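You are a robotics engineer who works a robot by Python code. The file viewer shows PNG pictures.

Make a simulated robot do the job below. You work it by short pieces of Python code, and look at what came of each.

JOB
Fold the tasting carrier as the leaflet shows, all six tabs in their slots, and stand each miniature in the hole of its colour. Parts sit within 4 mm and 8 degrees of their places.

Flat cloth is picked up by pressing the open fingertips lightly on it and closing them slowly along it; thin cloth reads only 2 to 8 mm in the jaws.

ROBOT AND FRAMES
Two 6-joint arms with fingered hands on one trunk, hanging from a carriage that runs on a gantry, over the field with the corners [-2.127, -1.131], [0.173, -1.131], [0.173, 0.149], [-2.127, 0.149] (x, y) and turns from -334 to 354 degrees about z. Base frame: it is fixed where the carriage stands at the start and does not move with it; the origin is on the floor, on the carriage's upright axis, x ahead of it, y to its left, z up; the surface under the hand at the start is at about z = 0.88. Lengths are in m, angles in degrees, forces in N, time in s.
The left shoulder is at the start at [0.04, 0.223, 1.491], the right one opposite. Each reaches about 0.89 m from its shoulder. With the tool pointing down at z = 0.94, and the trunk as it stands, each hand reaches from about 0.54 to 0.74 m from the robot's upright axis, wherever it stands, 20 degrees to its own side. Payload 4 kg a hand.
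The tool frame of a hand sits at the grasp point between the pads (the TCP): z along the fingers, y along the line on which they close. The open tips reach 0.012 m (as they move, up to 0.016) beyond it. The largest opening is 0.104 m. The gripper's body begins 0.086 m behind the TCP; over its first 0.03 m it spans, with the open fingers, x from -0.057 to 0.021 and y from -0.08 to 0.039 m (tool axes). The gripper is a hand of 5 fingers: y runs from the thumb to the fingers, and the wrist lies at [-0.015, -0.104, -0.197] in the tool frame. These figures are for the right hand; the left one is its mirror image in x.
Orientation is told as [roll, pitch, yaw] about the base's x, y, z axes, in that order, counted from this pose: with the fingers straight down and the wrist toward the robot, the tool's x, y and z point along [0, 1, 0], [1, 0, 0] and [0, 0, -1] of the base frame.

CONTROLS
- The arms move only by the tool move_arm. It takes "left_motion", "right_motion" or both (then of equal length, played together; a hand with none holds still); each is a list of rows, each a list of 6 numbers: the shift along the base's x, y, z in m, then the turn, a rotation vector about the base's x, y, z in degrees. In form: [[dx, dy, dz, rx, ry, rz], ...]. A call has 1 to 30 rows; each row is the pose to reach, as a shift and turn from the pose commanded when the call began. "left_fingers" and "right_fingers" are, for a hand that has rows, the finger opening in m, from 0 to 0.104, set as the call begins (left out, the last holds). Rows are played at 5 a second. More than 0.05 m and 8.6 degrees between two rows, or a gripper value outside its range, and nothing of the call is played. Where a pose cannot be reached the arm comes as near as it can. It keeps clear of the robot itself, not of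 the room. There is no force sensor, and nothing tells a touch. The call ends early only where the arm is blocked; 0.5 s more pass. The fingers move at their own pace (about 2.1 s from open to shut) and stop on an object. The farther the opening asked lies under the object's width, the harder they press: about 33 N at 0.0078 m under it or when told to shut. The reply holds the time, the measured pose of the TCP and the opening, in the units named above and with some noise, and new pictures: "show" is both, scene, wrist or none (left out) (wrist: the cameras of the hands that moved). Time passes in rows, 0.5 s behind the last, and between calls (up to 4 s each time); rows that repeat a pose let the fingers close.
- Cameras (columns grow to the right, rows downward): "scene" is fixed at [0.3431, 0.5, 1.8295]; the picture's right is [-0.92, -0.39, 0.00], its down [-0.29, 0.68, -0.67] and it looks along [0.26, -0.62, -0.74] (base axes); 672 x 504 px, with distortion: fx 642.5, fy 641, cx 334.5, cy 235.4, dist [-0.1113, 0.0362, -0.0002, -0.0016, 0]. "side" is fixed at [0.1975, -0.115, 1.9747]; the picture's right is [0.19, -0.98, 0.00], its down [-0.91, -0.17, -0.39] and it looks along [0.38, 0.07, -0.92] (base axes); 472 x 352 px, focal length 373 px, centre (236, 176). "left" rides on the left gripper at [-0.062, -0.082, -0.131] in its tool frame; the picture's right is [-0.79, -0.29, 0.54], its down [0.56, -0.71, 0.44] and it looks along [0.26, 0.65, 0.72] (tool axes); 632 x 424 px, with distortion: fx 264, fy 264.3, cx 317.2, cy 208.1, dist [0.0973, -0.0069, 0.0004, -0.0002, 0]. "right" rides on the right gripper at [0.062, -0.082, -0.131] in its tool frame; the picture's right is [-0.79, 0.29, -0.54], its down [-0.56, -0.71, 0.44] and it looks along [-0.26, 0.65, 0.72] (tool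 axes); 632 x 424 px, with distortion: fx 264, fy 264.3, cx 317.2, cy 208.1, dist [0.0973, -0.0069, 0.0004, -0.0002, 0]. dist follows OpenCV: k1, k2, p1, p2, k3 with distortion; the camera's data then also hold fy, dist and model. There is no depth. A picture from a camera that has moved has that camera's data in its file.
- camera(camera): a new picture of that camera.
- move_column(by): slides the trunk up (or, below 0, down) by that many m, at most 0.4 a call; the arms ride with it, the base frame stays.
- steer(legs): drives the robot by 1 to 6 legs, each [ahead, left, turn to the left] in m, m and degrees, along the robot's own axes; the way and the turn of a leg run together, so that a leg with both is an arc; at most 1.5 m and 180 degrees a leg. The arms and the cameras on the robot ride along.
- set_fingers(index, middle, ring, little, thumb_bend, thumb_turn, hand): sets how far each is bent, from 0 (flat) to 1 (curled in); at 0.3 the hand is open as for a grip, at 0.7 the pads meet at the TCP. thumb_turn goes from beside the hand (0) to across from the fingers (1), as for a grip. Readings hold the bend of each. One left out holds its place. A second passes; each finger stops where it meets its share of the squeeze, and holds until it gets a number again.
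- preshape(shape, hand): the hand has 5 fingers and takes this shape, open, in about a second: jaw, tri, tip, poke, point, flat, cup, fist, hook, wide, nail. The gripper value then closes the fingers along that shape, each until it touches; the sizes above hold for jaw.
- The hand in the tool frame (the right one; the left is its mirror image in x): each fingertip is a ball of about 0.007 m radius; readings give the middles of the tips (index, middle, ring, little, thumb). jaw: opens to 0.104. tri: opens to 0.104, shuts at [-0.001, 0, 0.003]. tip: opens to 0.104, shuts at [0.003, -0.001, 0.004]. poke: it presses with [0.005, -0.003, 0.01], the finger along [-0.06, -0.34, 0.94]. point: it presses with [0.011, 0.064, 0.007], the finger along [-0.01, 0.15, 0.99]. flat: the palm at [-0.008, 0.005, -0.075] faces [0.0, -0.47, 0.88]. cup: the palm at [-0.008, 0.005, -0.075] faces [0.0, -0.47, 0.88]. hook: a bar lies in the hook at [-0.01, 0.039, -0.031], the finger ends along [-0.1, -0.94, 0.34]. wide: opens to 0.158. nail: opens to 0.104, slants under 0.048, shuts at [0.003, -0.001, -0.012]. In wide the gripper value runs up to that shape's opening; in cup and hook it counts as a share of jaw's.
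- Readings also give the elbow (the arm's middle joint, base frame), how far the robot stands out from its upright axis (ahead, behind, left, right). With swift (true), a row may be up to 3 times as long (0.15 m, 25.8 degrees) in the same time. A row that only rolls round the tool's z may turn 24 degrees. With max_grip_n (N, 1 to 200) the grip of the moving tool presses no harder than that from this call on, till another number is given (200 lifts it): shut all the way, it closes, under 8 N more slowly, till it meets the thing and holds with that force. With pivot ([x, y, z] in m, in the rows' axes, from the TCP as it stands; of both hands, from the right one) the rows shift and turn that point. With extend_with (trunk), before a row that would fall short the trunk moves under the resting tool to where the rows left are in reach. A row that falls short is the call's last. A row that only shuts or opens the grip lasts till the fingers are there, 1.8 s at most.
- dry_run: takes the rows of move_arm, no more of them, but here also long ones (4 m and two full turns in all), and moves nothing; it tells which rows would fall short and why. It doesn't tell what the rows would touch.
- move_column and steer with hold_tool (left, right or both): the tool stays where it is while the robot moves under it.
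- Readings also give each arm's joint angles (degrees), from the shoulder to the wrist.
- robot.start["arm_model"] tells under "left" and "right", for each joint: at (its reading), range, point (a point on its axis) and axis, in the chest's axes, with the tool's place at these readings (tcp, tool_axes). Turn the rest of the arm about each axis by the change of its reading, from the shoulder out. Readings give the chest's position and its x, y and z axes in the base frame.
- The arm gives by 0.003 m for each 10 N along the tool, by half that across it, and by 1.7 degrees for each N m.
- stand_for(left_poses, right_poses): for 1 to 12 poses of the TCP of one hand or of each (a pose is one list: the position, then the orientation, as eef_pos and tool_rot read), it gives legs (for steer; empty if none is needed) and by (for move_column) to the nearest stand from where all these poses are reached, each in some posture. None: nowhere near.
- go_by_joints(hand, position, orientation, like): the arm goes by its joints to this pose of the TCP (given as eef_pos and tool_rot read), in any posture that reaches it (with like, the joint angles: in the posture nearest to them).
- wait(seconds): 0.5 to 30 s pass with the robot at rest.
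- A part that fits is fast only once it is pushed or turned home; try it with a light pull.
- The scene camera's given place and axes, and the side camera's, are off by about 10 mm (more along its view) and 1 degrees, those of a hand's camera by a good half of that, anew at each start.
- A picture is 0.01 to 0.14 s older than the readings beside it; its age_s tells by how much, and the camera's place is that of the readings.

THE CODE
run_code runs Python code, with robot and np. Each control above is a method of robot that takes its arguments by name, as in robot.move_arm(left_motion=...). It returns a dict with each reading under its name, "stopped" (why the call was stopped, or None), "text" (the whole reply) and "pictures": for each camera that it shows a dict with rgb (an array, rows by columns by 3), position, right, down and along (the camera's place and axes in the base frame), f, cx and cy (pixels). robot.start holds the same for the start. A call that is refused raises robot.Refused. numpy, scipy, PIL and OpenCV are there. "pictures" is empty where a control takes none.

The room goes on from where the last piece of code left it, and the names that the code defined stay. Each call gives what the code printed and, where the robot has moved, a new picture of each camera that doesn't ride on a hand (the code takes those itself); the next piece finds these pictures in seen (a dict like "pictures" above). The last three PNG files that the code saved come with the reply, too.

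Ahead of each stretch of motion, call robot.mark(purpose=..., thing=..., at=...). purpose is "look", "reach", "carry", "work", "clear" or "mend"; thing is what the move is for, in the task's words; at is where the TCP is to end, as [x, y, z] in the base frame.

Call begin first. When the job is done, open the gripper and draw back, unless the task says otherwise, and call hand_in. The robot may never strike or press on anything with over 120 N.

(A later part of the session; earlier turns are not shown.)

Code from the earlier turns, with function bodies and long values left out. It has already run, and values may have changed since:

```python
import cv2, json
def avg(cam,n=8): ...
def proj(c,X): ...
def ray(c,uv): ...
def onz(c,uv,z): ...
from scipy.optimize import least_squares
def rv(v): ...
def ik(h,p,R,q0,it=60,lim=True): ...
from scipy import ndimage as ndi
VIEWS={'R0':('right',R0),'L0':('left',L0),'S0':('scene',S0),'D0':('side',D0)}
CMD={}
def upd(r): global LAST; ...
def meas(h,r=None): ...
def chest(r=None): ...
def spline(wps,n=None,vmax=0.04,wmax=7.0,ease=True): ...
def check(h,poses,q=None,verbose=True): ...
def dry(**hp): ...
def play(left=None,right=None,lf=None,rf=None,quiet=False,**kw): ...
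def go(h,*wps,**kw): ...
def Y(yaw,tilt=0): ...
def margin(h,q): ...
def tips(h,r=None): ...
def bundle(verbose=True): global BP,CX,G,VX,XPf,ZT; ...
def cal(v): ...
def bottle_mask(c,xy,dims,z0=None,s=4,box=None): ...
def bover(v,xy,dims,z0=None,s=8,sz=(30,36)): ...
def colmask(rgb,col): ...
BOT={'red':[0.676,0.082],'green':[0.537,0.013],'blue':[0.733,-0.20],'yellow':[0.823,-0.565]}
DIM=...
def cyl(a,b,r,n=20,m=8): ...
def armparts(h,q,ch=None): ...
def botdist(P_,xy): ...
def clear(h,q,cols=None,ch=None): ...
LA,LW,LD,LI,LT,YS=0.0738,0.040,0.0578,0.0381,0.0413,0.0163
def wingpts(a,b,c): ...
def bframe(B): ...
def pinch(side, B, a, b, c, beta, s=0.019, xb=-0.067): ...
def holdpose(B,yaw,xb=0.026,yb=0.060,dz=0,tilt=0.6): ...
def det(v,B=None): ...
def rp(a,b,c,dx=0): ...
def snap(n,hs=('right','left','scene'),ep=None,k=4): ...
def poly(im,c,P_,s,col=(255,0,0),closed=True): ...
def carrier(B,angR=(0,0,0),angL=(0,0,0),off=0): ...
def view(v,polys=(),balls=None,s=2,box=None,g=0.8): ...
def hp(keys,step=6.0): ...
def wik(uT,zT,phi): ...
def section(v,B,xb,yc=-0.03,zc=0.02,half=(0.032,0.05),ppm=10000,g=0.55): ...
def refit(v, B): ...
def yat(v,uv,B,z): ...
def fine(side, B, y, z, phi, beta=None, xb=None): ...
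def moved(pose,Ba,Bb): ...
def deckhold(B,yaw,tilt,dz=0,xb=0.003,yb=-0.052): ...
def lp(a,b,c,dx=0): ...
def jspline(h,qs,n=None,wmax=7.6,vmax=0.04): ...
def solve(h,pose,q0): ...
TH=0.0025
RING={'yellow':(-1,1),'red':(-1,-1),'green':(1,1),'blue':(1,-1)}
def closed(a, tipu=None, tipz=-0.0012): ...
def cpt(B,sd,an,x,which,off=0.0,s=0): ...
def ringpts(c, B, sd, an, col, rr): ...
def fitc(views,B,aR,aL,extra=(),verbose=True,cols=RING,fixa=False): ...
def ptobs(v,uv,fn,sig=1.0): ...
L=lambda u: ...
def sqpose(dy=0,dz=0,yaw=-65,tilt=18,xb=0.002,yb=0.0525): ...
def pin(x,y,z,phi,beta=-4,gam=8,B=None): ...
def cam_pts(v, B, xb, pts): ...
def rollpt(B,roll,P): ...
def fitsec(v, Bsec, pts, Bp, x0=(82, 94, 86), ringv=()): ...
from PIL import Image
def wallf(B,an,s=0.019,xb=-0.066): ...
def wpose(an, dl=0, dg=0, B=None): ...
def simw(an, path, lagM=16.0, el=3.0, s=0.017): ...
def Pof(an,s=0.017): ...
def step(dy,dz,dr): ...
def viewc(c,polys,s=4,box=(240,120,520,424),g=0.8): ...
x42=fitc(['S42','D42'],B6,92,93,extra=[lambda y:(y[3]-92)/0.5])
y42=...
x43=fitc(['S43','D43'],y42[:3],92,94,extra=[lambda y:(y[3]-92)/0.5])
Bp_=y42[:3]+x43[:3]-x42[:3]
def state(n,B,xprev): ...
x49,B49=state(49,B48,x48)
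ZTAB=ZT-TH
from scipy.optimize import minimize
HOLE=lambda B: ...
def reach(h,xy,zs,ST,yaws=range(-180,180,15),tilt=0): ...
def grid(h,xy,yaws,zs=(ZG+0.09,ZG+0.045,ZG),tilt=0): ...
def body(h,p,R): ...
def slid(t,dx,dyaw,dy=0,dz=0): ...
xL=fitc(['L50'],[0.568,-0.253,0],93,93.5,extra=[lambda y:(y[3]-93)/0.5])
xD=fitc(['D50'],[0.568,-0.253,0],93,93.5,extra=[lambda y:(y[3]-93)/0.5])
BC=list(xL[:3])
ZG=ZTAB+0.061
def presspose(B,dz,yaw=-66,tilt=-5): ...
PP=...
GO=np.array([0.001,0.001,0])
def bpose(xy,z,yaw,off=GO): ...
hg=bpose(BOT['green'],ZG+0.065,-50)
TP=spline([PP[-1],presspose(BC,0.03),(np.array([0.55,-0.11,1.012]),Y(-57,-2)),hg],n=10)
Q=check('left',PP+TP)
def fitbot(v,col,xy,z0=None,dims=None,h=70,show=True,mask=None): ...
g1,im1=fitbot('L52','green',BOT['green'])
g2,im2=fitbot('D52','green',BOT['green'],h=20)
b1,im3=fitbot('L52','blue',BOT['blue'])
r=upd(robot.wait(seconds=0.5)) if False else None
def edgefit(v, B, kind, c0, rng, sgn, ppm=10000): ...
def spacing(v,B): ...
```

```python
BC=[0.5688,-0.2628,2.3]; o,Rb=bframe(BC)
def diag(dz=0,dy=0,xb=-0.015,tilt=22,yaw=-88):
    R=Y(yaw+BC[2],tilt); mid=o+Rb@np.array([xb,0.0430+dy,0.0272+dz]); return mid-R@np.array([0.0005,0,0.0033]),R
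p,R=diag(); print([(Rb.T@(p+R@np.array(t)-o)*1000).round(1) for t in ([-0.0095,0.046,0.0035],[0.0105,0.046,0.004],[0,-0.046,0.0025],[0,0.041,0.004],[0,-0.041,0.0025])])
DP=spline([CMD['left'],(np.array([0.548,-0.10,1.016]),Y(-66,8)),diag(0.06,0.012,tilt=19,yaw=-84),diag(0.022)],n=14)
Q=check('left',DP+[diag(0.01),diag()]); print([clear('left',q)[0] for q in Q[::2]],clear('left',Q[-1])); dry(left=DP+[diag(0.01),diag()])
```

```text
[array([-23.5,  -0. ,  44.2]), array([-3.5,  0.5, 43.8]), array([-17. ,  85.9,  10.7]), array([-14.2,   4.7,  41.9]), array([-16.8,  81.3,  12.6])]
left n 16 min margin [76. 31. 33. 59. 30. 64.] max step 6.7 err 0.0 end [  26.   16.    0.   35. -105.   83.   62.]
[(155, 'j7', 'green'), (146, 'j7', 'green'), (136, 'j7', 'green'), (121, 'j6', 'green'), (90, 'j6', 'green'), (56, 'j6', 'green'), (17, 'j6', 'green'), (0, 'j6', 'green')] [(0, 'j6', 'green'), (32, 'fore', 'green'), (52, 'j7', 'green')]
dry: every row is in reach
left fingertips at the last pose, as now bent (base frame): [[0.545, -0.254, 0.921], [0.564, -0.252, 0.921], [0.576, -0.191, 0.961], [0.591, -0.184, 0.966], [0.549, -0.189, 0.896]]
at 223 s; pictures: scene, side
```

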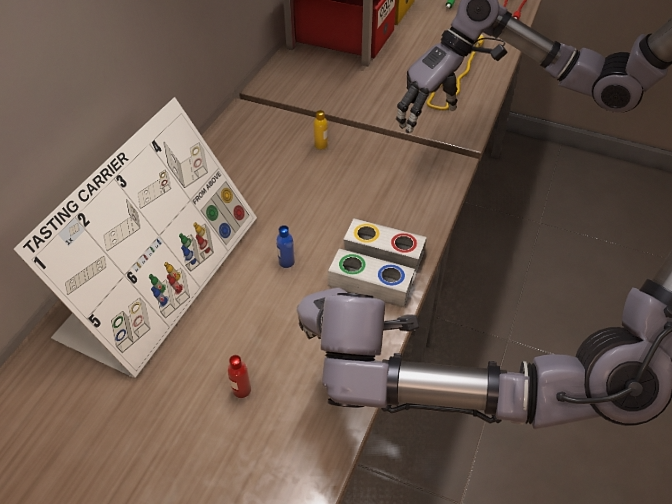

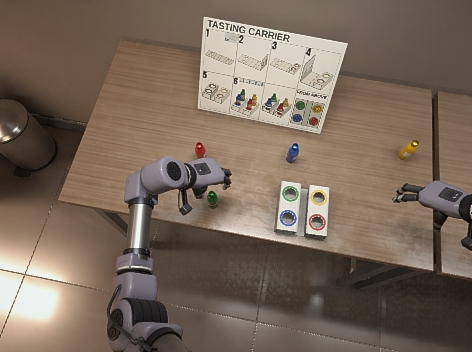

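```python
q0=Q[-1]
for tilt in (22,18):
  for xb in (-0.055,-0.035,0.0,0.03):
    for yaw in (-98,-90,-84,-78):
        cp,cR=chest(); p,R=diag(xb=xb,yaw=yaw,tilt=tilt); q,e=ik(h:='left',cR.T@(p-cp),cR.T@R,q0)
        print(tilt,xb,yaw,round(e,3),margin('left',q).min().round(0),clear('left',q)[:2], 'low z',round(min(v[:,2].min() for v in armparts('left',q).values()),3))
```

```text
22 -0.055 -98 0.0 24.0 [(1, 'j6', 'green'), (38, 'fore', 'green')] low z 0.957
22 -0.055 -90 0.0 30.0 [(15, 'j6', 'green'), (55, 'fore', 'green')] low z 0.955
22 -0.055 -84 0.0 29.0 [(29, 'j6', 'green'), (61, 'j7', 'green')] low z 0.954
22 -0.055 -78 0.0 29.0 [(45, 'j6', 'green'), (69, 'j7', 'green')] low z 0.953
22 -0.035 -98 0.0 25.0 [(0, 'j6', 'green'), (26, 'fore', 'green')] low z 0.958
22 -0.035 -90 0.0 30.0 [(5, 'j6', 'green'), (41, 'fore', 'green')] low z 0.955
22 -0.035 -84 0.0 29.0 [(14, 'j6', 'green'), (53, 'fore', 'green')] low z 0.954
22 -0.035 -78 0.0 29.0 [(28, 'j6', 'green'), (60, 'j7', 'green')] low z 0.953
22 0.0 -98 0.034 5.0 [(10, 'j6', 'green'), (23, 'fore', 'green')] low z 0.966
22 0.0 -90 0.0 22.0 [(1, 'j6', 'green'), (21, 'fore', 'green')] low z 0.958
22 0.0 -84 0.0 31.0 [(0, 'j6', 'green'), (30, 'fore', 'green')] low z 0.955
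22 0.0 -78 0.0 30.0 [(6, 'j6', 'green'), (42, 'fore', 'green')] low z 0.954
22 0.03 -98 0.049 0.0 [(136, 'j6', 'red'), (141, 'cam', 'green')] low z 1.078
22 0.03 -90 0.133 0.0 [(42, 'j6', 'green'), (48, 'fore', 'green')] low z 0.994
22 0.03 -84 0.0 13.0 [(4, 'j6', 'green'), (19, 'fore', 'green')] low z 0.959
22 0.03 -78 0.0 25.0 [(0, 'j6', 'green'), (23, 'fore', 'green')] low z 0.955
18 -0.055 -98 0.0 25.0 [(5, 'j6', 'green'), (39, 'fore', 'green')] low z 0.969
18 -0.055 -90 0.0 29.0 [(16, 'j6', 'green'), (55, 'fore', 'green')] low z 0.967
18 -0.055 -84 0.0 29.0 [(29, 'j6', 'green'), (69, 'fore', 'green')] low z 0.966
18 -0.055 -78 0.0 29.0 [(43, 'j6', 'green'), (81, 'j7', 'green')] low z 0.965
18 -0.035 -98 0.0 26.0 [(8, 'j6', 'green'), (29, 'fore', 'green')] low z 0.97
18 -0.035 -90 0.0 30.0 [(4, 'j6', 'green'), (41, 'fore', 'green')] low z 0.967
18 -0.035 -84 0.0 29.0 [(13, 'j6', 'green'), (53, 'fore', 'green')] low z 0.966
18 -0.035 -78 0.0 29.0 [(27, 'j6', 'green'), (67, 'fore', 'green')] low z 0.965
18 0.0 -98 0.0 15.0 [(21, 'j6', 'green'), (26, 'fore', 'green')] low z 0.973
18 0.0 -90 0.0 29.0 [(13, 'j6', 'green'), (24, 'fore', 'green')] low z 0.969
18 0.0 -84 0.0 30.0 [(5, 'j6', 'green'), (30, 'fore', 'green')] low z 0.967
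18 0.0 -78 0.0 29.0 [(6, 'j6', 'green'), (40, 'fore', 'green')] low z 0.966
18 0.03 -98 0.154 0.0 [(167, 'j6', 'red'), (176, 'cam', 'green')] low z 1.105
18 0.03 -90 0.0 3.0 [(23, 'j6', 'green'), (31, 'fore', 'green')] low z 0.975
18 0.03 -84 0.0 21.0 [(15, 'j6', 'green'), (23, 'fore', 'green')] low z 0.969
18 0.03 -78 0.0 30.0 [(10, 'j6', 'green'), (26, 'fore', 'green')] low z 0.967
at 223 s; pictures: none, as the robot has not moved
```

```python
dg_=lambda dz=0,dy=0,tilt=22,yaw=-83:diag(dz,dy,-0.051,tilt,yaw)
DP=spline([CMD['left'],(np.array([0.535,-0.11,1.014]),Y(-64,8)),dg_(0.065,0.008,19,-80),dg_(0.036)],n=12)
Q=check('left',DP+[dg_(0.01),dg_()]); print([clear('left',q)[0][0] for q in Q])
robot.mark(purpose='mend',thing='lean of the left tube',at=dg_()[0].round(4).tolist())
r=play(left=DP,lf=0.081); print(r['left_bend'],r['left_fingertips']); print([(Rb.T@(t-o)*1000).round(1) for t in tips('left')])
snap(53,('left','right'),k=5); VIEWS['D53']=('side',avg('side',6))
x53=fitc(['L53'],BC,93,94,extra=[lambda y:(y[3]-93)/0.5])
Image.fromarray(view('L53',carrier(BC,closed(93),closed(94.5)),s=2)).save('a.png')
Image.fromarray(view('R53',(),s=5,box=(120,0,330,180))).save('b.png')
print(VIEWS['L53'][1]['position']-(CMD['left'][0]+CMD['left'][1]@np.array([-0.062,-0.082,-0.131])))
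```

```text
left n 14 min margin [75. 29. 50. 61. 34. 64.] max step 6.3 err 0.0 end [  14.   18.    0.   52. -101.   79.   70.]
[154, 149, 143, 138, 135, 130, 115, 100, 84, 63, 41, 32, 30, 29]
t 225.5 stopped None chest [0.0496, -0.4023, 1.4613] [0.0494, -0.4002, -1.6]
  left [0.5144, -0.2201, 0.9475] [0.1, -22.4, -80.7] open 0.0815 q [12.1, 19.2, 0.0, 60.1, -99.8, 80.6, 76.7]  err mm [-1.   0.6 -0.1] deg [-0.4 -0.2  0. ]
  right [0.5617, -0.5291, 1.062] [0.0, -0.1, 55.0] open 0.1011 q [19.5, 5.8, 0.0, 91.2, -144.1, 88.4, 128.6]  err mm [1.7 0.9 2. ] deg [ 0.1 -0.1 -0. ]
[0.39, 0.39, 0.95, 0.96, 0.38, 0.98] [[-0.0092, 0.0472, 0.0043], [0.0102, 0.0475, 0.004], [0.026, -0.0069, -0.0547], [0.0415, -0.01, -0.0624], [0.0, -0.0496, 0.0028]]
[array([-56.2,  -1.2,  80.2]), array([-37. ,   1. ,  80.6]), array([-30.3,  75. , 114.1]), array([-15.6,  82.7, 120.1]), array([-58.1,  89.3,  44.7])]
   L53 yellow 19 centre [ 0.6103 -0.3061] res mm [0.5 0.1]
   L53 red 44 centre [ 0.5337 -0.3093] res mm [-0.3 -0.2]
   L53 green 18 centre [ 0.607 -0.22 ] res mm [0.4 0.1]
   L53 blue 10 centre [ 0.5299 -0.2229] res mm [-0.8  0.1]
fit [ 0.5703 -0.2649  2.1834 92.98   92.2022  0.0248] R [93.  86.9 93.4] L [92.2 87.7 92.6]
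[ 0.0002  0.001  -0.0015]
at 225 s; pictures: scene, side, a.png, b.png
```

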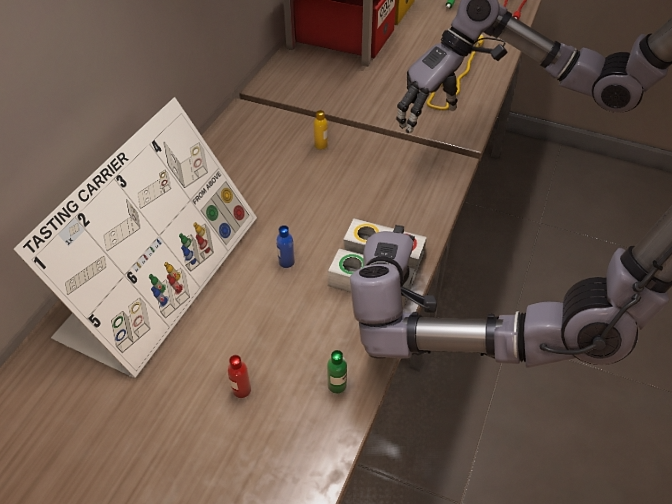

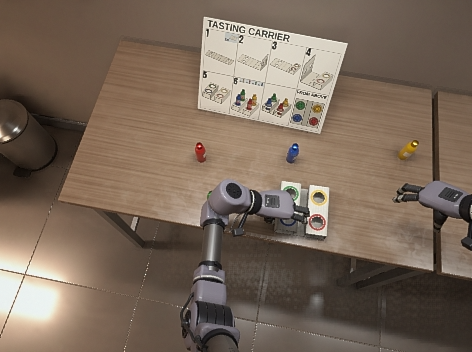

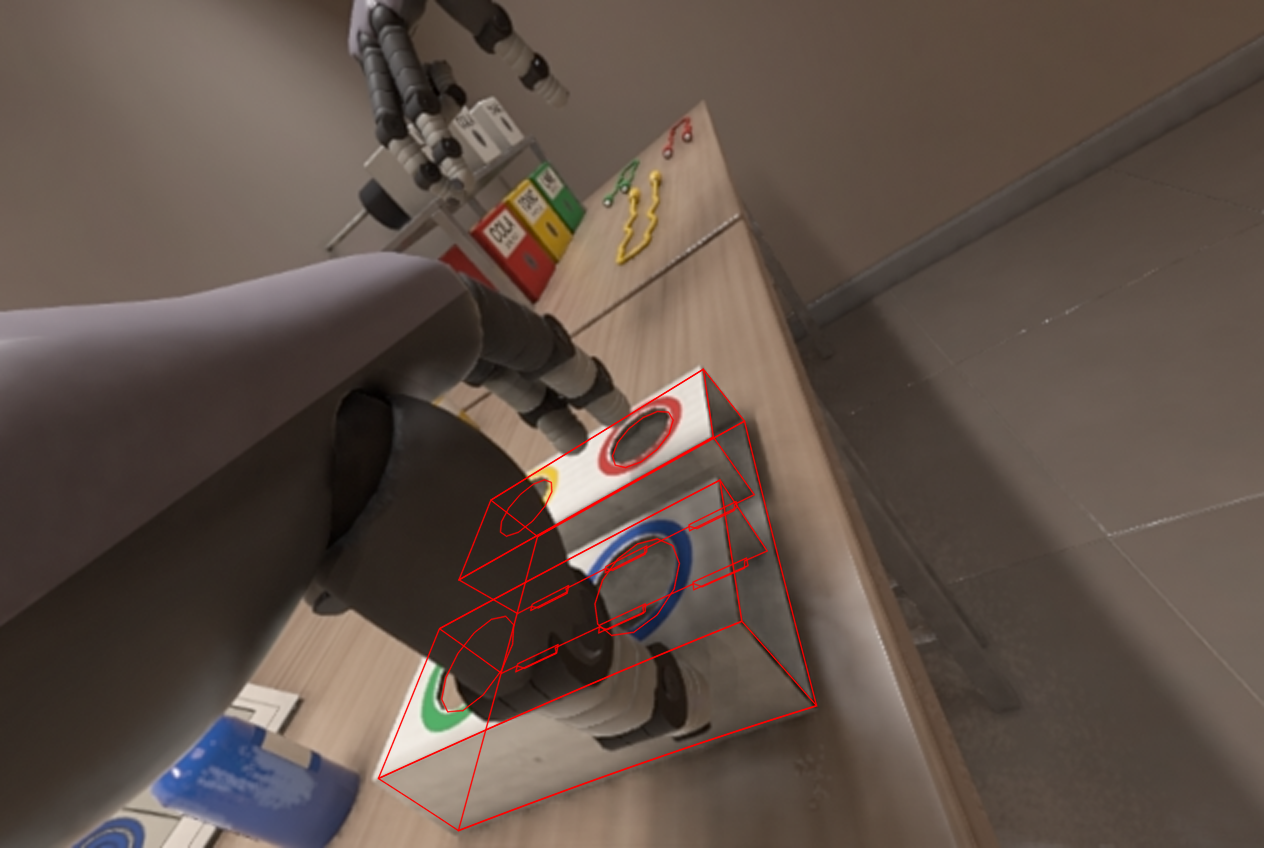

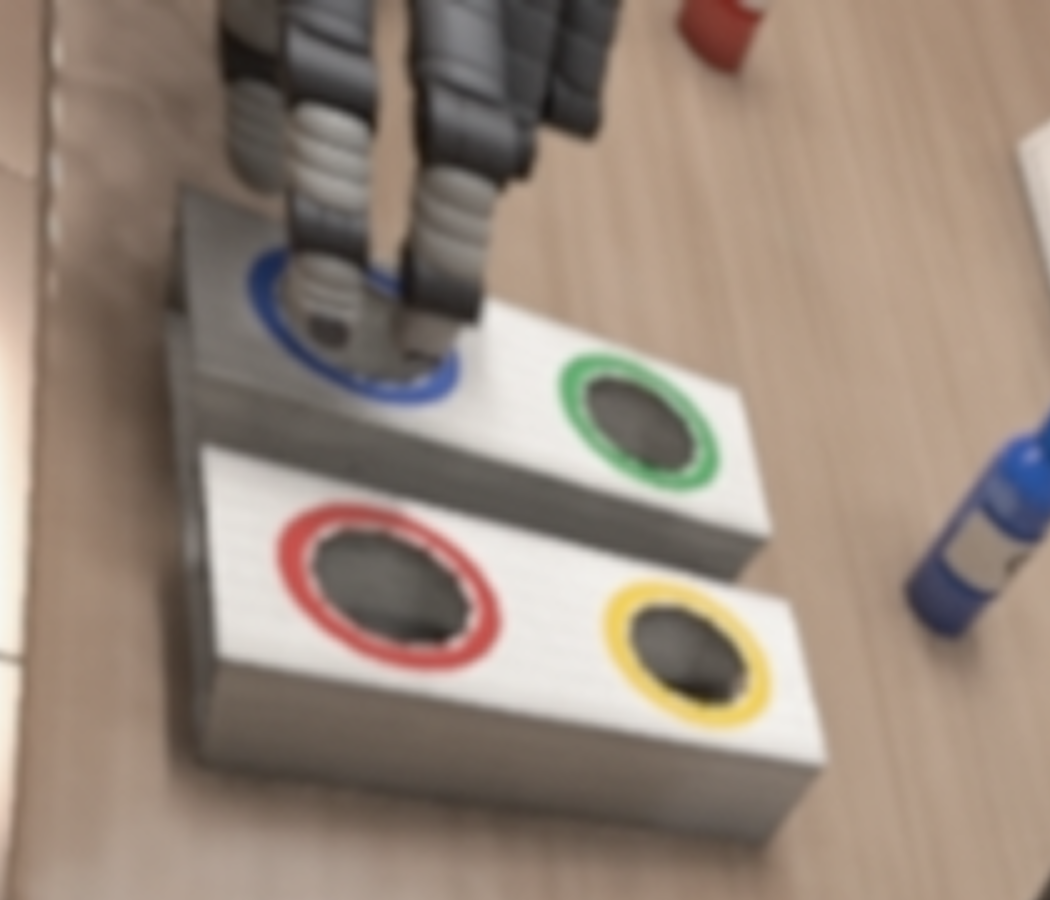

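```python
ps=go('left',dg_(0.0),n=5); play(left=ps,quiet=True)
r=play(left=[CMD['left']],lf=0.063,max_grip_n=33); print(r['left_bend'],r['left_fingertips']); print([(Rb.T@(t-o)*1000).round(1) for t in tips('left')])
def st2(n,B):
    snap(n,('left','right','scene'),k=5); VIEWS['D%d'%n]=('side',avg('side',6))
    out=None
    for v in 'RDS':
        try:
            x=fitc([v+str(n)],B,93,94,extra=[lambda y:(y[3]-93)/0.2],verbose=False); print(v,x.round(4))
            if v=='R': out=x
        except Exception as e: print(v,e)
    Image.fromarray(view('L%d'%n,(),s=4,box=(250,160,470,400),g=0.6)).save('a.png')
    Image.fromarray(view('R%d'%n,(),s=5,box=(120,0,330,180))).save('b.png')
    return out
x54=st2(54,BC)
```

```text
t 228.0 stopped None chest [0.0497, -0.4023, 1.4613] [0.0494, -0.4002, -1.6]
  left [0.5163, -0.2195, 0.9122] [0.1, -22.1, -80.6] open 0.0624 q [13.9, 17.7, 0.0, 51.7, -100.4, 78.9, 70.0]  err mm [0.9 1.2 0.6] deg [-0.1 -0.1  0.1]
  right [0.5619, -0.5292, 1.062] [0.0, -0.1, 55.0] open 0.1011 q [19.5, 5.8, 0.0, 91.1, -144.0, 88.4, 128.6]  err mm [1.9 0.8 2. ] deg [ 0.1 -0.1 -0. ]
[0.46, 0.45, 0.98, 0.99, 0.47, 1.0] [[-0.009, 0.0381, 0.0044], [0.01, 0.039, 0.0047], [0.0258, -0.0076, -0.0599], [0.0421, -0.0102, -0.0656], [0.0003, -0.0396, 0.0034]]
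[array([-55.1,   7.6,  41.1]), array([-36.1,   9. ,  41.2]), array([-28.9,  77.9,  83.5]), array([-13.3,  84.5,  87.9]), array([-54.8,  80.5,  12.8])]
R [ 0.57   -0.2618  3.5258 93.0012 96.4393  0.0241]
D [ 0.5696 -0.2626  3.4458 92.9998 94.0889  0.0246]
S [ 0.5698 -0.2638  3.4844 92.9974 92.1577  0.0249]
at 228 s; pictures: scene, side, a.png, b.png
```

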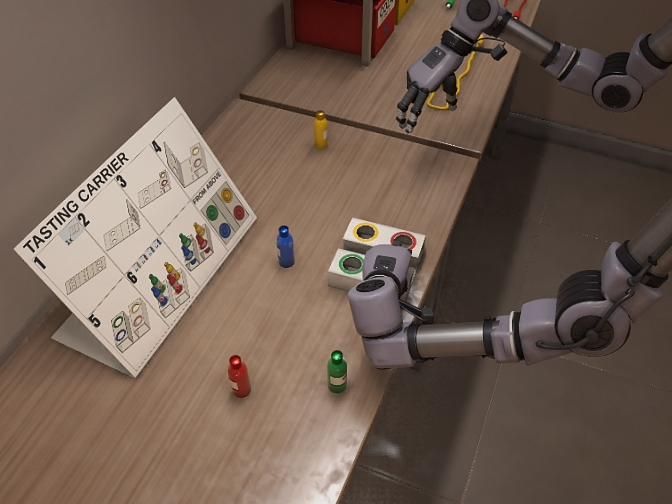

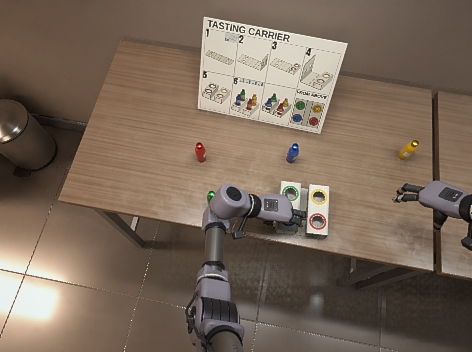

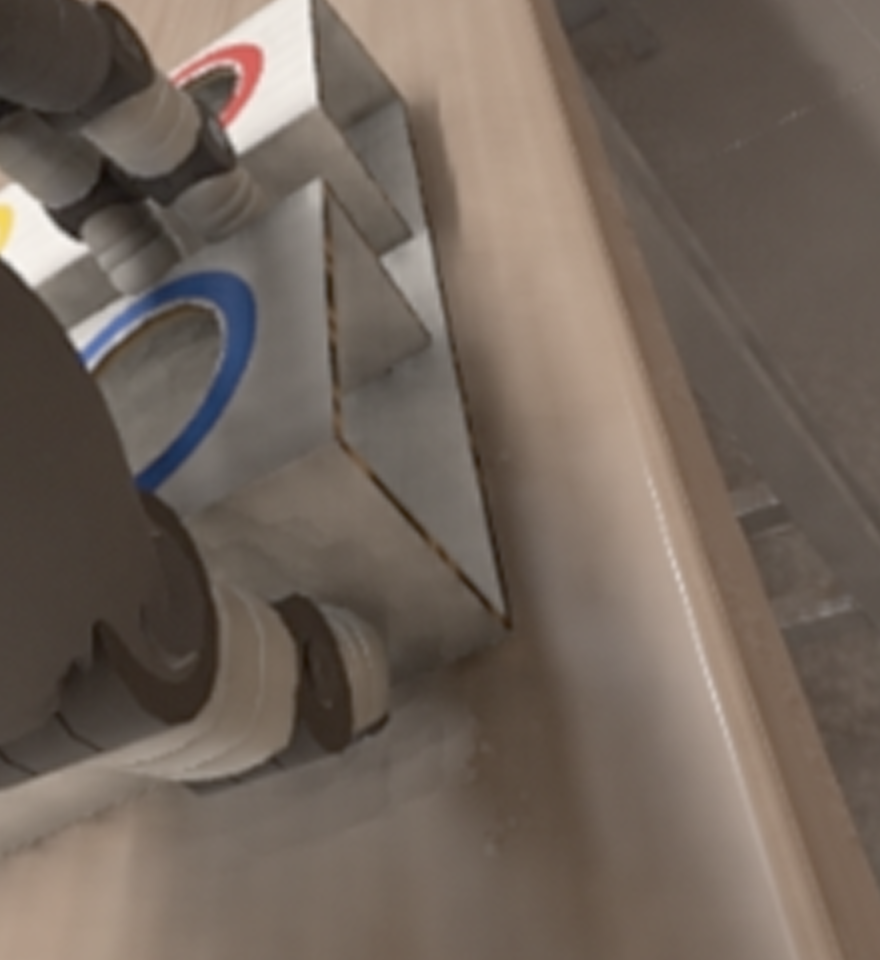

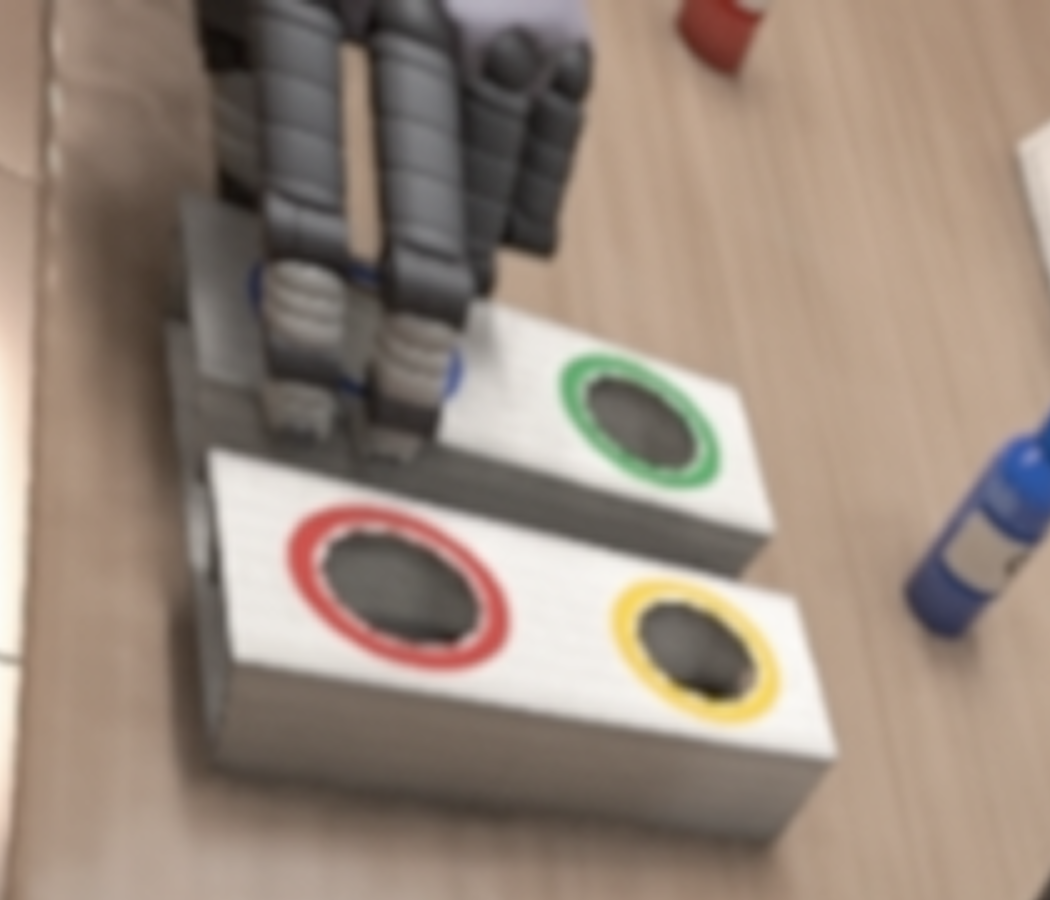

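```python
r=play(left=[dg_(-0.0006),dg_(-0.0012)],lf=0.0597); print(r['left_bend'],r['left_fingertips']); print([(Rb.T@(t-o)*1000).round(1) for t in tips('left')])
x55=st2(55,x54[:3])
def fitroll(views,B,aL=93.5):
    # rings in several views: carrier place, roll about its left edge, left wall angle
    x=np.r_[B,0,aL,0.0246]
    def cen(y,col):
        sd,sx=RING[col]; o,Rb=bframe(y[:3]); piv=o+Rb@np.array([0,LA,0]); M=Rb@rv([-y[3],0,0])@Rb.T
        return piv+M@(cpt(y[:3],sd,closed(93 if sd<0 else y[4]),sx*G[0],'H',TH/2)-piv),M[:,2]
    obs=[(v,cal(v),col,ringpts(cal(v),B,RING[col][0],closed(93.5),col,0.0246)) for v in views for col in ('green','yellow','red')]
    OFF={'R':(0,-0.0015),'D':(-0.0003,0.0004),'S':(0,0.0009)}
    def f(y):
        r=[]
        for v,c,col,uv in obs:
            if len(uv)<10: continue
            H0,n=cen(y,col); H0=H0+np.r_[OFF[v[0]],0]; d=ray(c,uv); X=c['position']+d*(((H0-c['position'])@n)/(d@n))[:,None]
            r+=list((np.linalg.norm(X-H0,axis=1)-y[5])/0.001/np.sqrt(len(uv))*2)
        return np.array(r)
    s=least_squares(f,x,x_scale=[.001,.001,1,1,1,.001],loss='soft_l1',f_scale=0.5); return s.x
for n,B in ((52,BC),(54,x54[:3]),(55,x55[:3])): print(n,fitroll([k+str(n) for k in 'RDS'],B).round(4))
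```

```text
t 228.9 stopped None chest [0.0498, -0.4023, 1.4613] [0.0494, -0.4002, -1.6]
  left [0.5168, -0.2198, 0.9119] [0.1, -22.1, -80.7] open 0.0621 q [14.0, 17.6, 0.0, 51.5, -100.5, 78.9, 69.9]  err mm [1.4 0.9 1.5] deg [-0.1 -0.1  0. ]
  right [0.562, -0.5292, 1.062] [0.0, -0.1, 55.0] open 0.1011 q [19.5, 5.8, 0.0, 91.1, -144.0, 88.4, 128.6]  err mm [2.  0.8 2. ] deg [ 0.1 -0.1 -0. ]
[0.47, 0.45, 1.0, 1.0, 0.46, 0.99] [[-0.009, 0.0381, 0.0044], [0.0101, 0.0388, 0.0039], [0.0269, -0.0046, -0.0657], [0.0432, -0.0083, -0.0697], [0.0001, -0.04, 0.0026]]
[array([-54.7,   7.3,  40.8]), array([-35.6,   9.2,  41.6]), array([-27.2,  77.1,  89.7]), array([-11.6,  84. ,  92.1]), array([-54.5,  80.9,  13.1])]
R [ 0.5704 -0.2619  3.4889 93.0019 95.844   0.0243]
D [ 0.5697 -0.262   3.8362 92.9997 94.0832  0.0246]
S [ 0.57   -0.2626  3.6603 92.9981 92.8238  0.0249]
52 [ 0.5683 -0.2624  2.3207  0.1182 94.2949  0.0245]
54 [ 0.5694 -0.2633  3.2725  1.1711 94.1786  0.0244]
55 [ 0.5697 -0.2626  3.5457  0.8818 94.1738  0.0245]
at 229 s; pictures: scene, side, a.png, b.png
```

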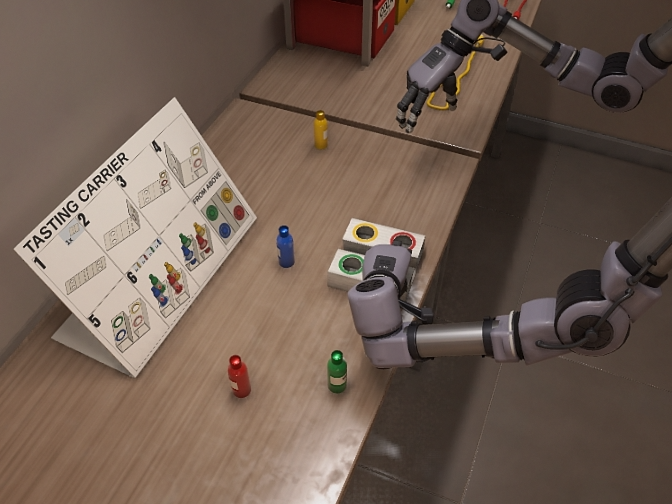

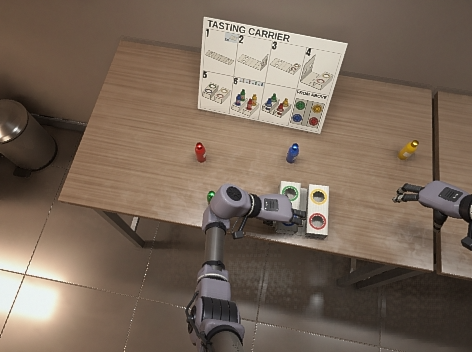

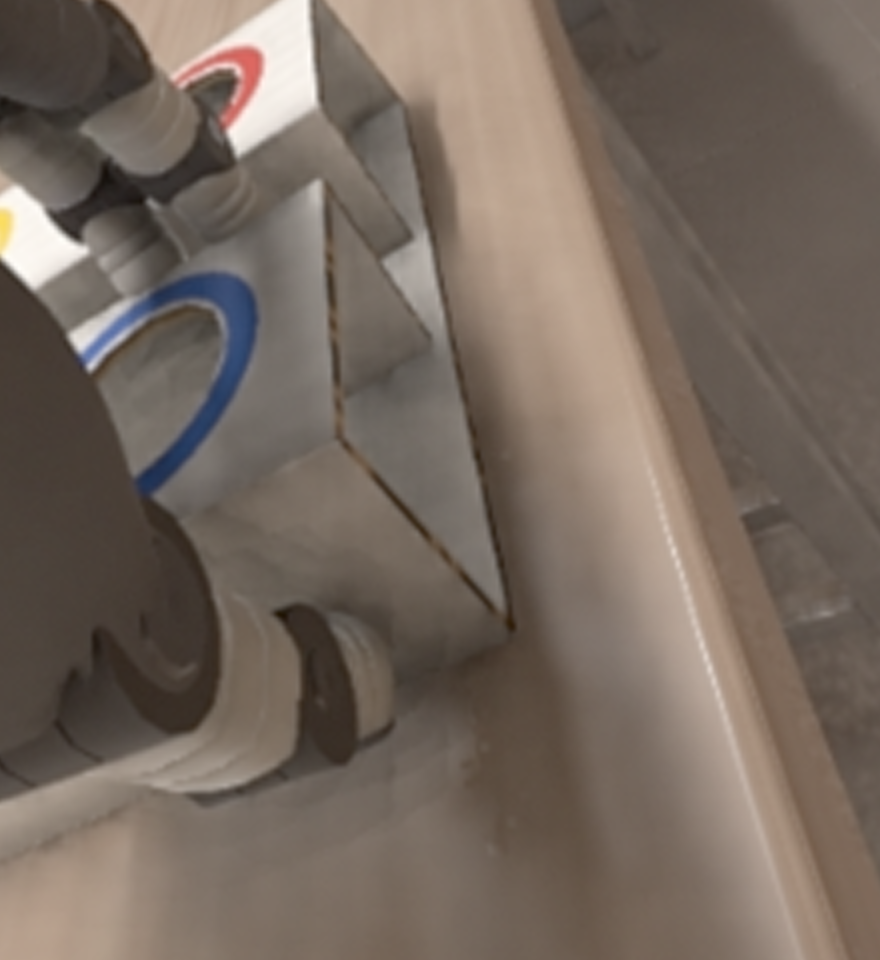

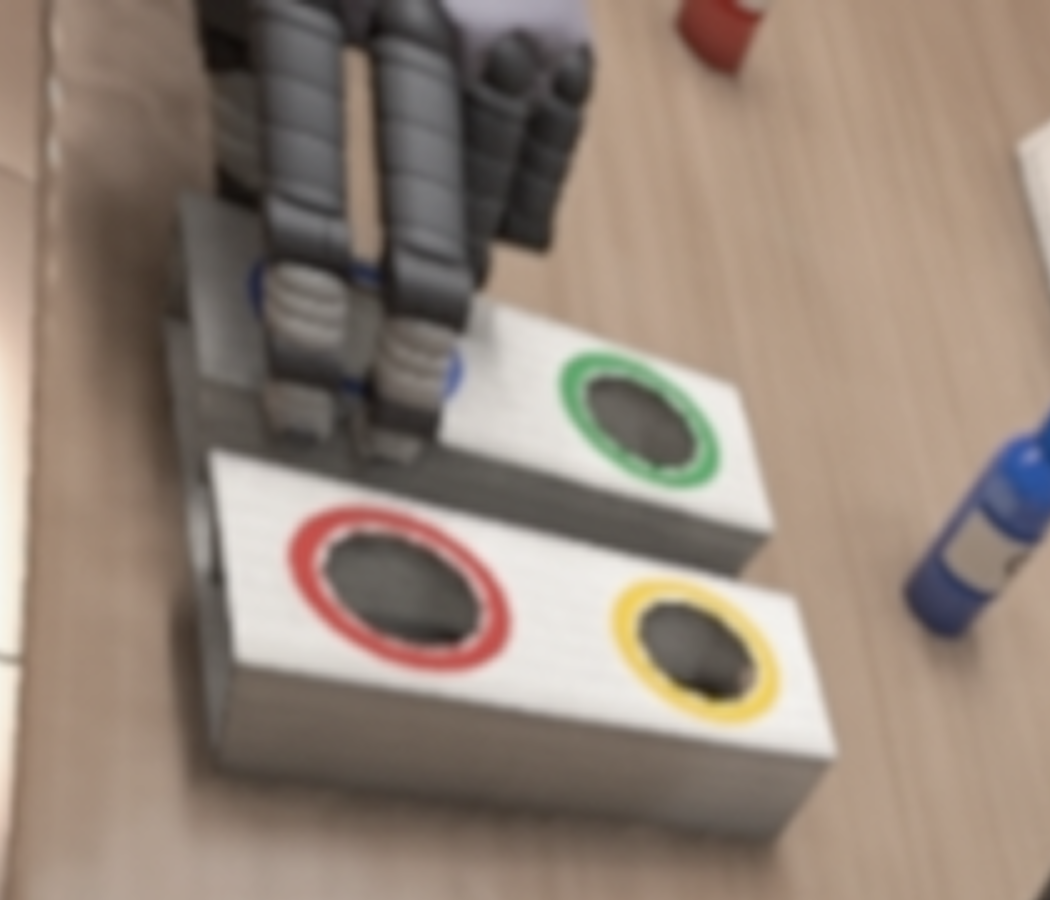

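```python
r=play(left=[dg_(-0.0016),dg_(-0.002)],lf=0.0565); print(r['left_bend'],r['left_fingertips']); print([(Rb.T@(t-o)*1000).round(1) for t in tips('left')])
x56=st2(56,x55[:3])
print(fitroll([k+'56' for k in 'RDS'],x56[:3]).round(4))
```

```text
t 229.8 stopped None chest [0.0498, -0.4022, 1.4613] [0.0494, -0.4002, -1.6]
  left [0.5168, -0.2197, 0.912] [0.2, -21.9, -80.6] open 0.0588 q [13.9, 17.6, 0.0, 51.7, -100.6, 78.9, 70.0]  err mm [1.4 1.  2.4] deg [ 0.1 -0.2  0.2]
  right [0.5621, -0.529, 1.062] [0.0, -0.1, 55.0] open 0.1011 q [19.5, 5.8, 0.0, 91.1, -144.0, 88.4, 128.6]  err mm [2.1 1.  2. ] deg [ 0.1 -0.1 -0. ]
[0.47, 0.46, 1.0, 1.0, 0.49, 0.99] [[-0.0098, 0.037, 0.0041], [0.0101, 0.0388, 0.0039], [0.0271, -0.0044, -0.0653], [0.043, -0.0074, -0.0703], [-0.0003, -0.0389, 0.0036]]
[array([-55.5,   8.3,  40.6]), array([-35.6,   9.2,  41.5]), array([-27.1,  76.7,  89.7]), array([-11.9,  83.3,  93.3]), array([-54.8,  79.6,  12.8])]
R [ 0.5706 -0.2615  3.7102 93.0018 95.959   0.0242]
D [ 0.57   -0.2619  3.9441 92.9992 93.8931  0.0246]
S [ 0.5702 -0.2626  3.8805 92.9979 92.6092  0.0249]
[ 0.5699 -0.2625  3.6986  0.975  94.0613  0.0245]
at 230 s; pictures: scene, side, a.png, b.png
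```

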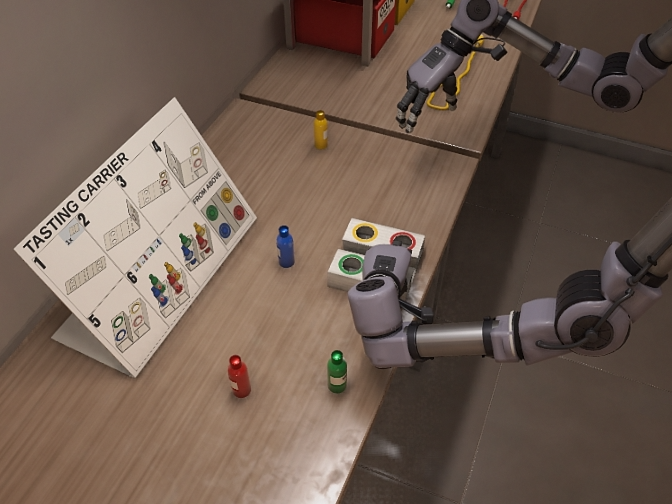

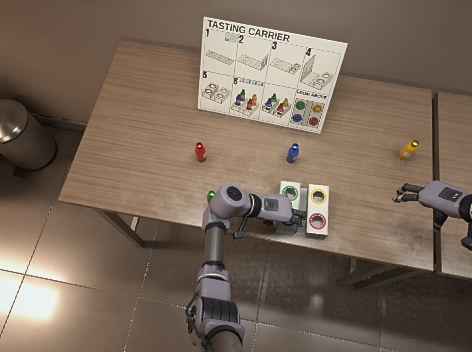

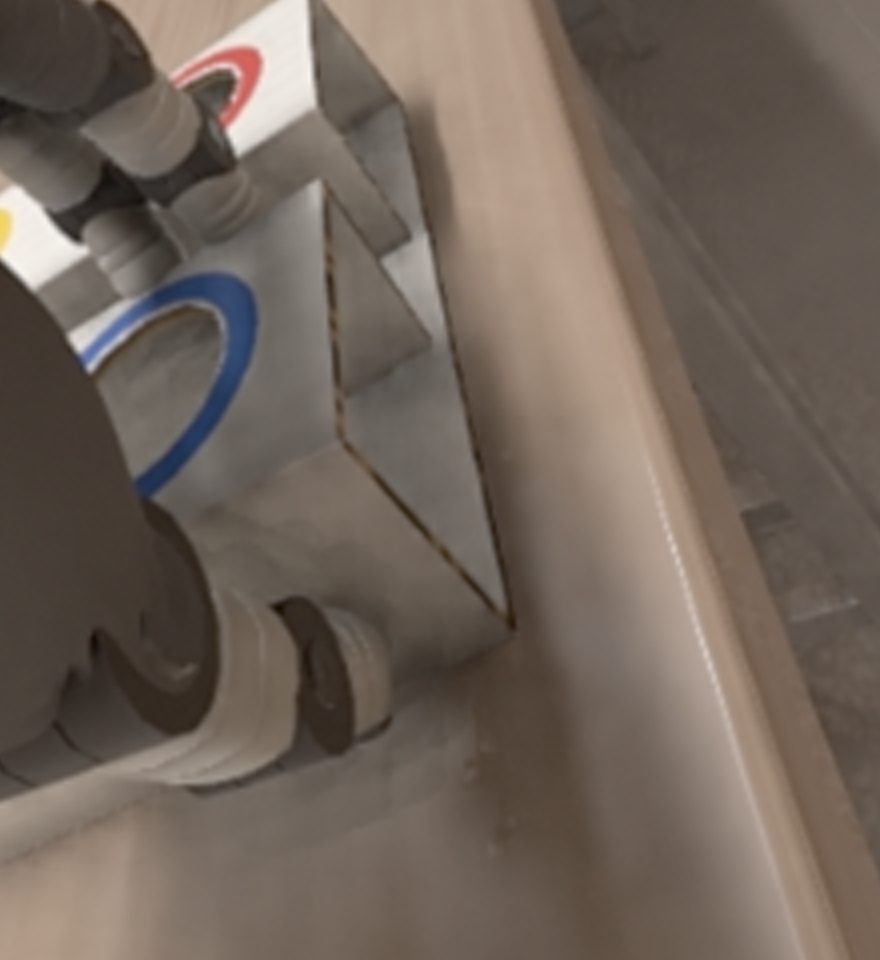

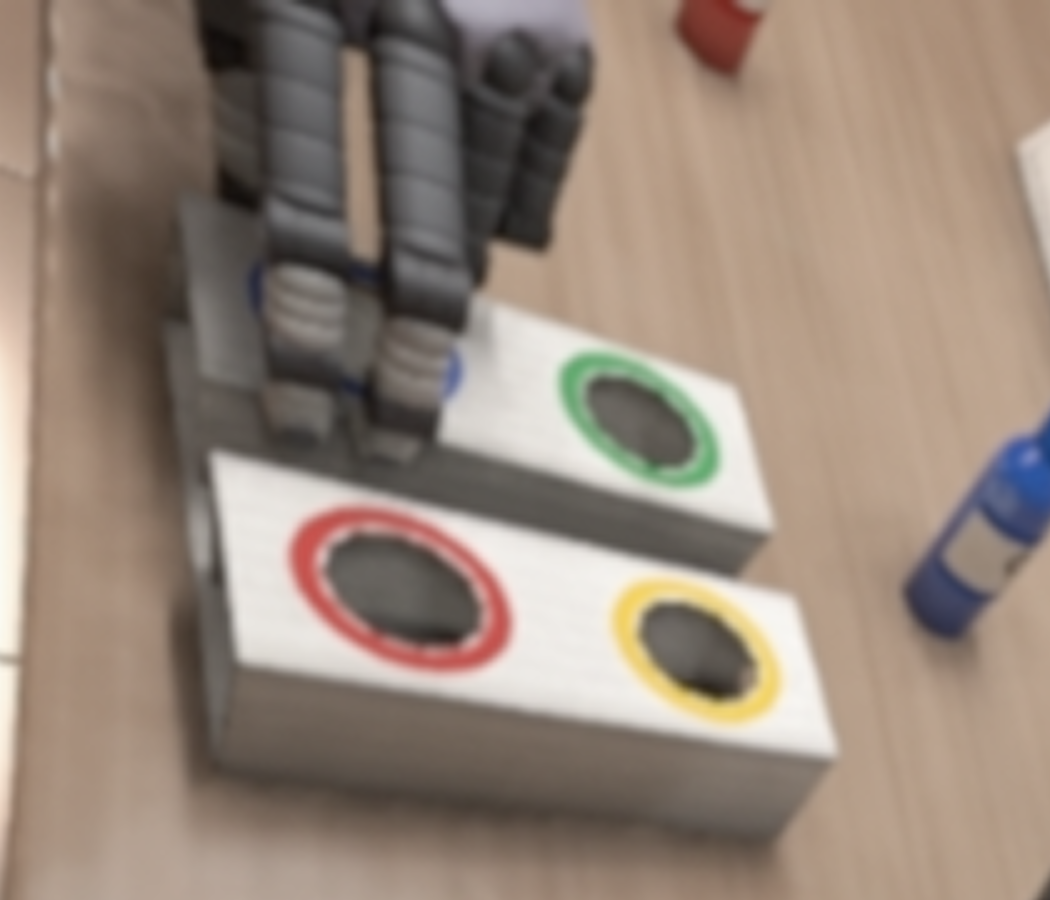

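```python
r=play(left=[dg_(-0.002)]*2,lf=0.0532); print(r['left_bend'],r['left_fingertips']); print([(Rb.T@(t-o)*1000).round(1) for t in tips('left')])
x57=st2(57,x56[:3])
print(fitroll([k+'57' for k in 'RDS'],x57[:3]).round(4))
```

```text
t 230.7 stopped None chest [0.0498, -0.4022, 1.4613] [0.0494, -0.4002, -1.6]
  left [0.5168, -0.2198, 0.9123] [0.2, -21.9, -80.6] open 0.0558 q [13.9, 17.6, 0.0, 51.8, -100.6, 78.9, 70.1]  err mm [1.4 0.9 2.7] deg [ 0.1 -0.2  0.2]
  right [0.5624, -0.5288, 1.0621] [0.0, -0.1, 55.0] open 0.1011 q [19.6, 5.7, 0.0, 91.1, -144.1, 88.4, 128.6]  err mm [2.4 1.2 2.1] deg [ 0.1 -0.1 -0. ]
[0.47, 0.46, 1.0, 1.0, 0.51, 1.0] [[-0.0098, 0.037, 0.0041], [0.0098, 0.0375, 0.0046], [0.0271, -0.0044, -0.0653], [0.043, -0.0074, -0.0703], [-0.0003, -0.0389, 0.0036]]
[array([-55.5,   8.2,  40.9]), array([-36. ,  10. ,  40.7]), array([-27.1,  76.6,  90. ]), array([-11.9,  83.2,  93.6]), array([-54.8,  79.5,  13.1])]
R [ 0.5707 -0.2615  3.721  93.0017 95.8     0.0243]
D [ 0.5701 -0.2619  3.9184 92.999  93.7786  0.0245]
S [ 0.5702 -0.2626  3.9192 92.9977 92.4347  0.0249]
[ 0.57   -0.2625  3.7029  0.9872 93.9048  0.0245]
at 231 s; pictures: scene, side, a.png, b.png
```

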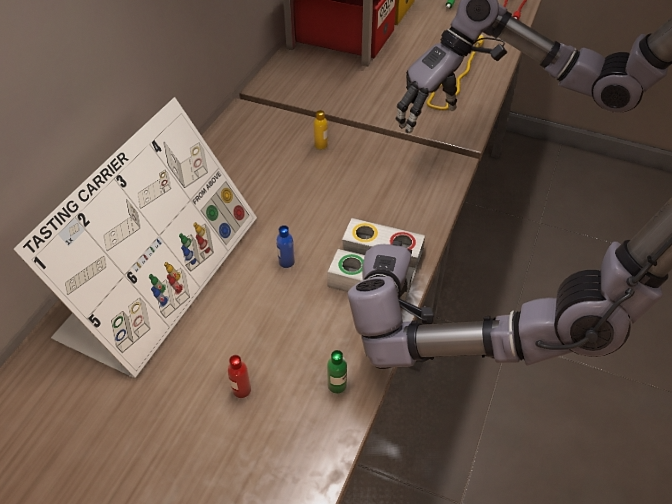

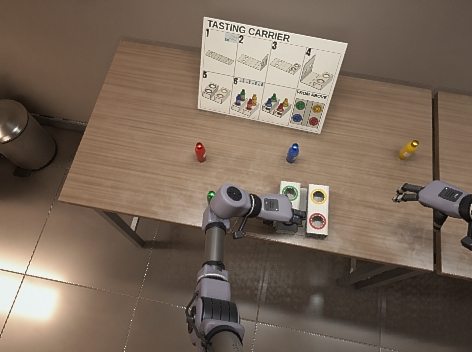

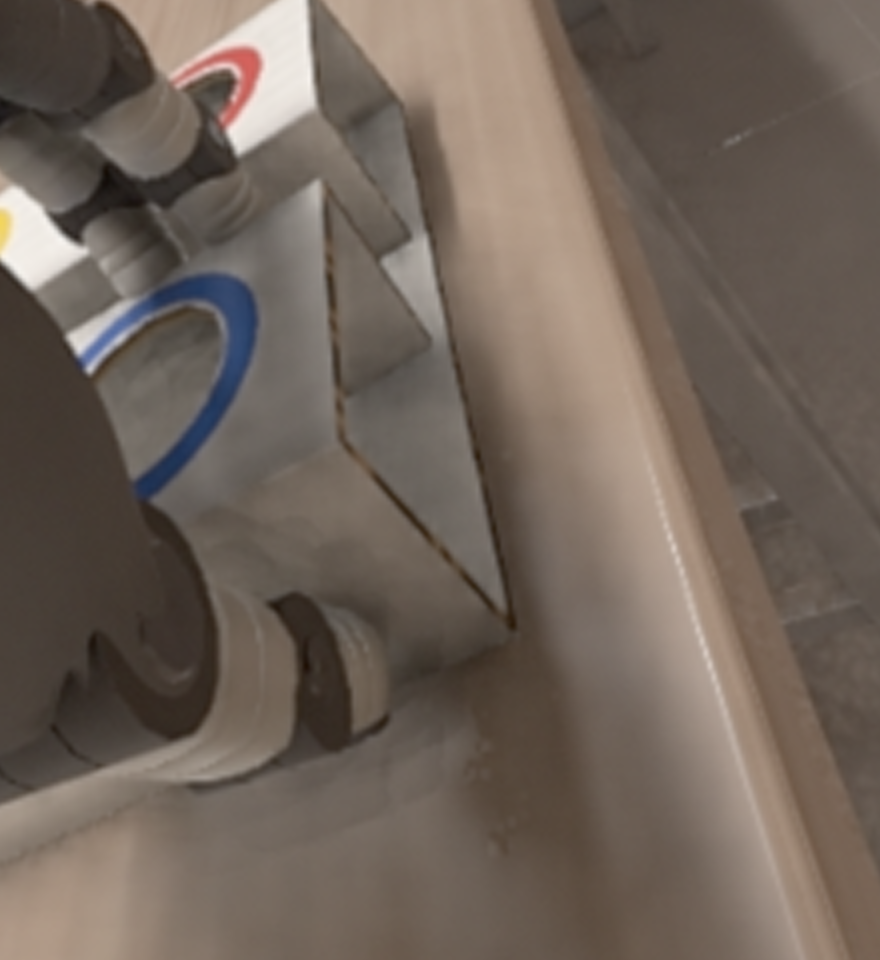

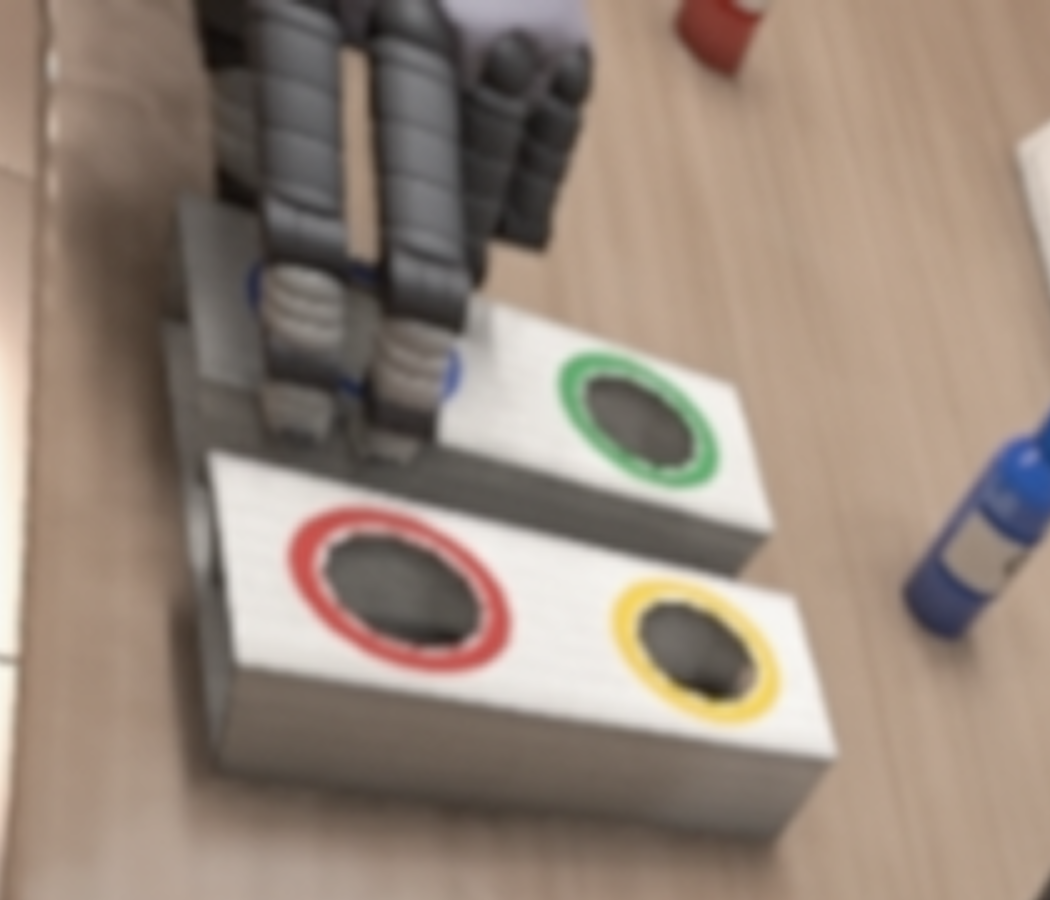

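```python
r=play(left=[dg_(-0.0025)]*9,lf=0.0495); print(r['left_bend'],r['left_fingertips']); print([(Rb.T@(t-o)*1000).round(1) for t in tips('left')])
x58=st2(58,x57[:3])
print(fitroll([k+'58' for k in 'RDS'],x58[:3]).round(4))
```

```text
t 233.0 stopped None chest [0.0498, -0.4021, 1.4613] [0.0494, -0.4002, -1.6]
  left [0.5186, -0.2212, 0.9121] [0.2, -21.8, -80.8] open 0.0546 q [14.0, 17.6, 0.0, 51.8, -100.9, 78.9, 70.1]  err mm [ 3.2 -0.5  3. ] deg [ 0.2 -0.2 -0. ]
  right [0.5624, -0.5287, 1.0621] [0.0, -0.1, 55.0] open 0.1011 q [19.6, 5.7, 0.0, 91.1, -144.1, 88.4, 128.6]  err mm [2.4 1.3 2.1] deg [ 0.1 -0.1 -0. ]
[0.47, 0.46, 1.0, 1.0, 0.53, 0.99] [[-0.0098, 0.037, 0.0041], [0.0098, 0.0375, 0.0046], [0.0271, -0.0044, -0.0653], [0.043, -0.0074, -0.0703], [-0.0003, -0.0389, 0.0036]]
[array([-53.9,   6.8,  40.7]), array([-34.4,   8.5,  40.5]), array([-25.2,  75. ,  89.8]), array([-10. ,  81.5,  93.4]), array([-53. ,  78.1,  13. ])]
R [ 0.5707 -0.2624  3.7255 93.0016 95.162   0.0243]
D [ 0.5701 -0.262   3.989  92.9993 93.8433  0.0245]
S [ 0.5704 -0.2622  3.8651 92.9982 92.8483  0.0248]
[ 0.5702 -0.2626  3.8019  0.6366 93.903   0.0245]
at 233 s; pictures: scene, side, a.png, b.png
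```

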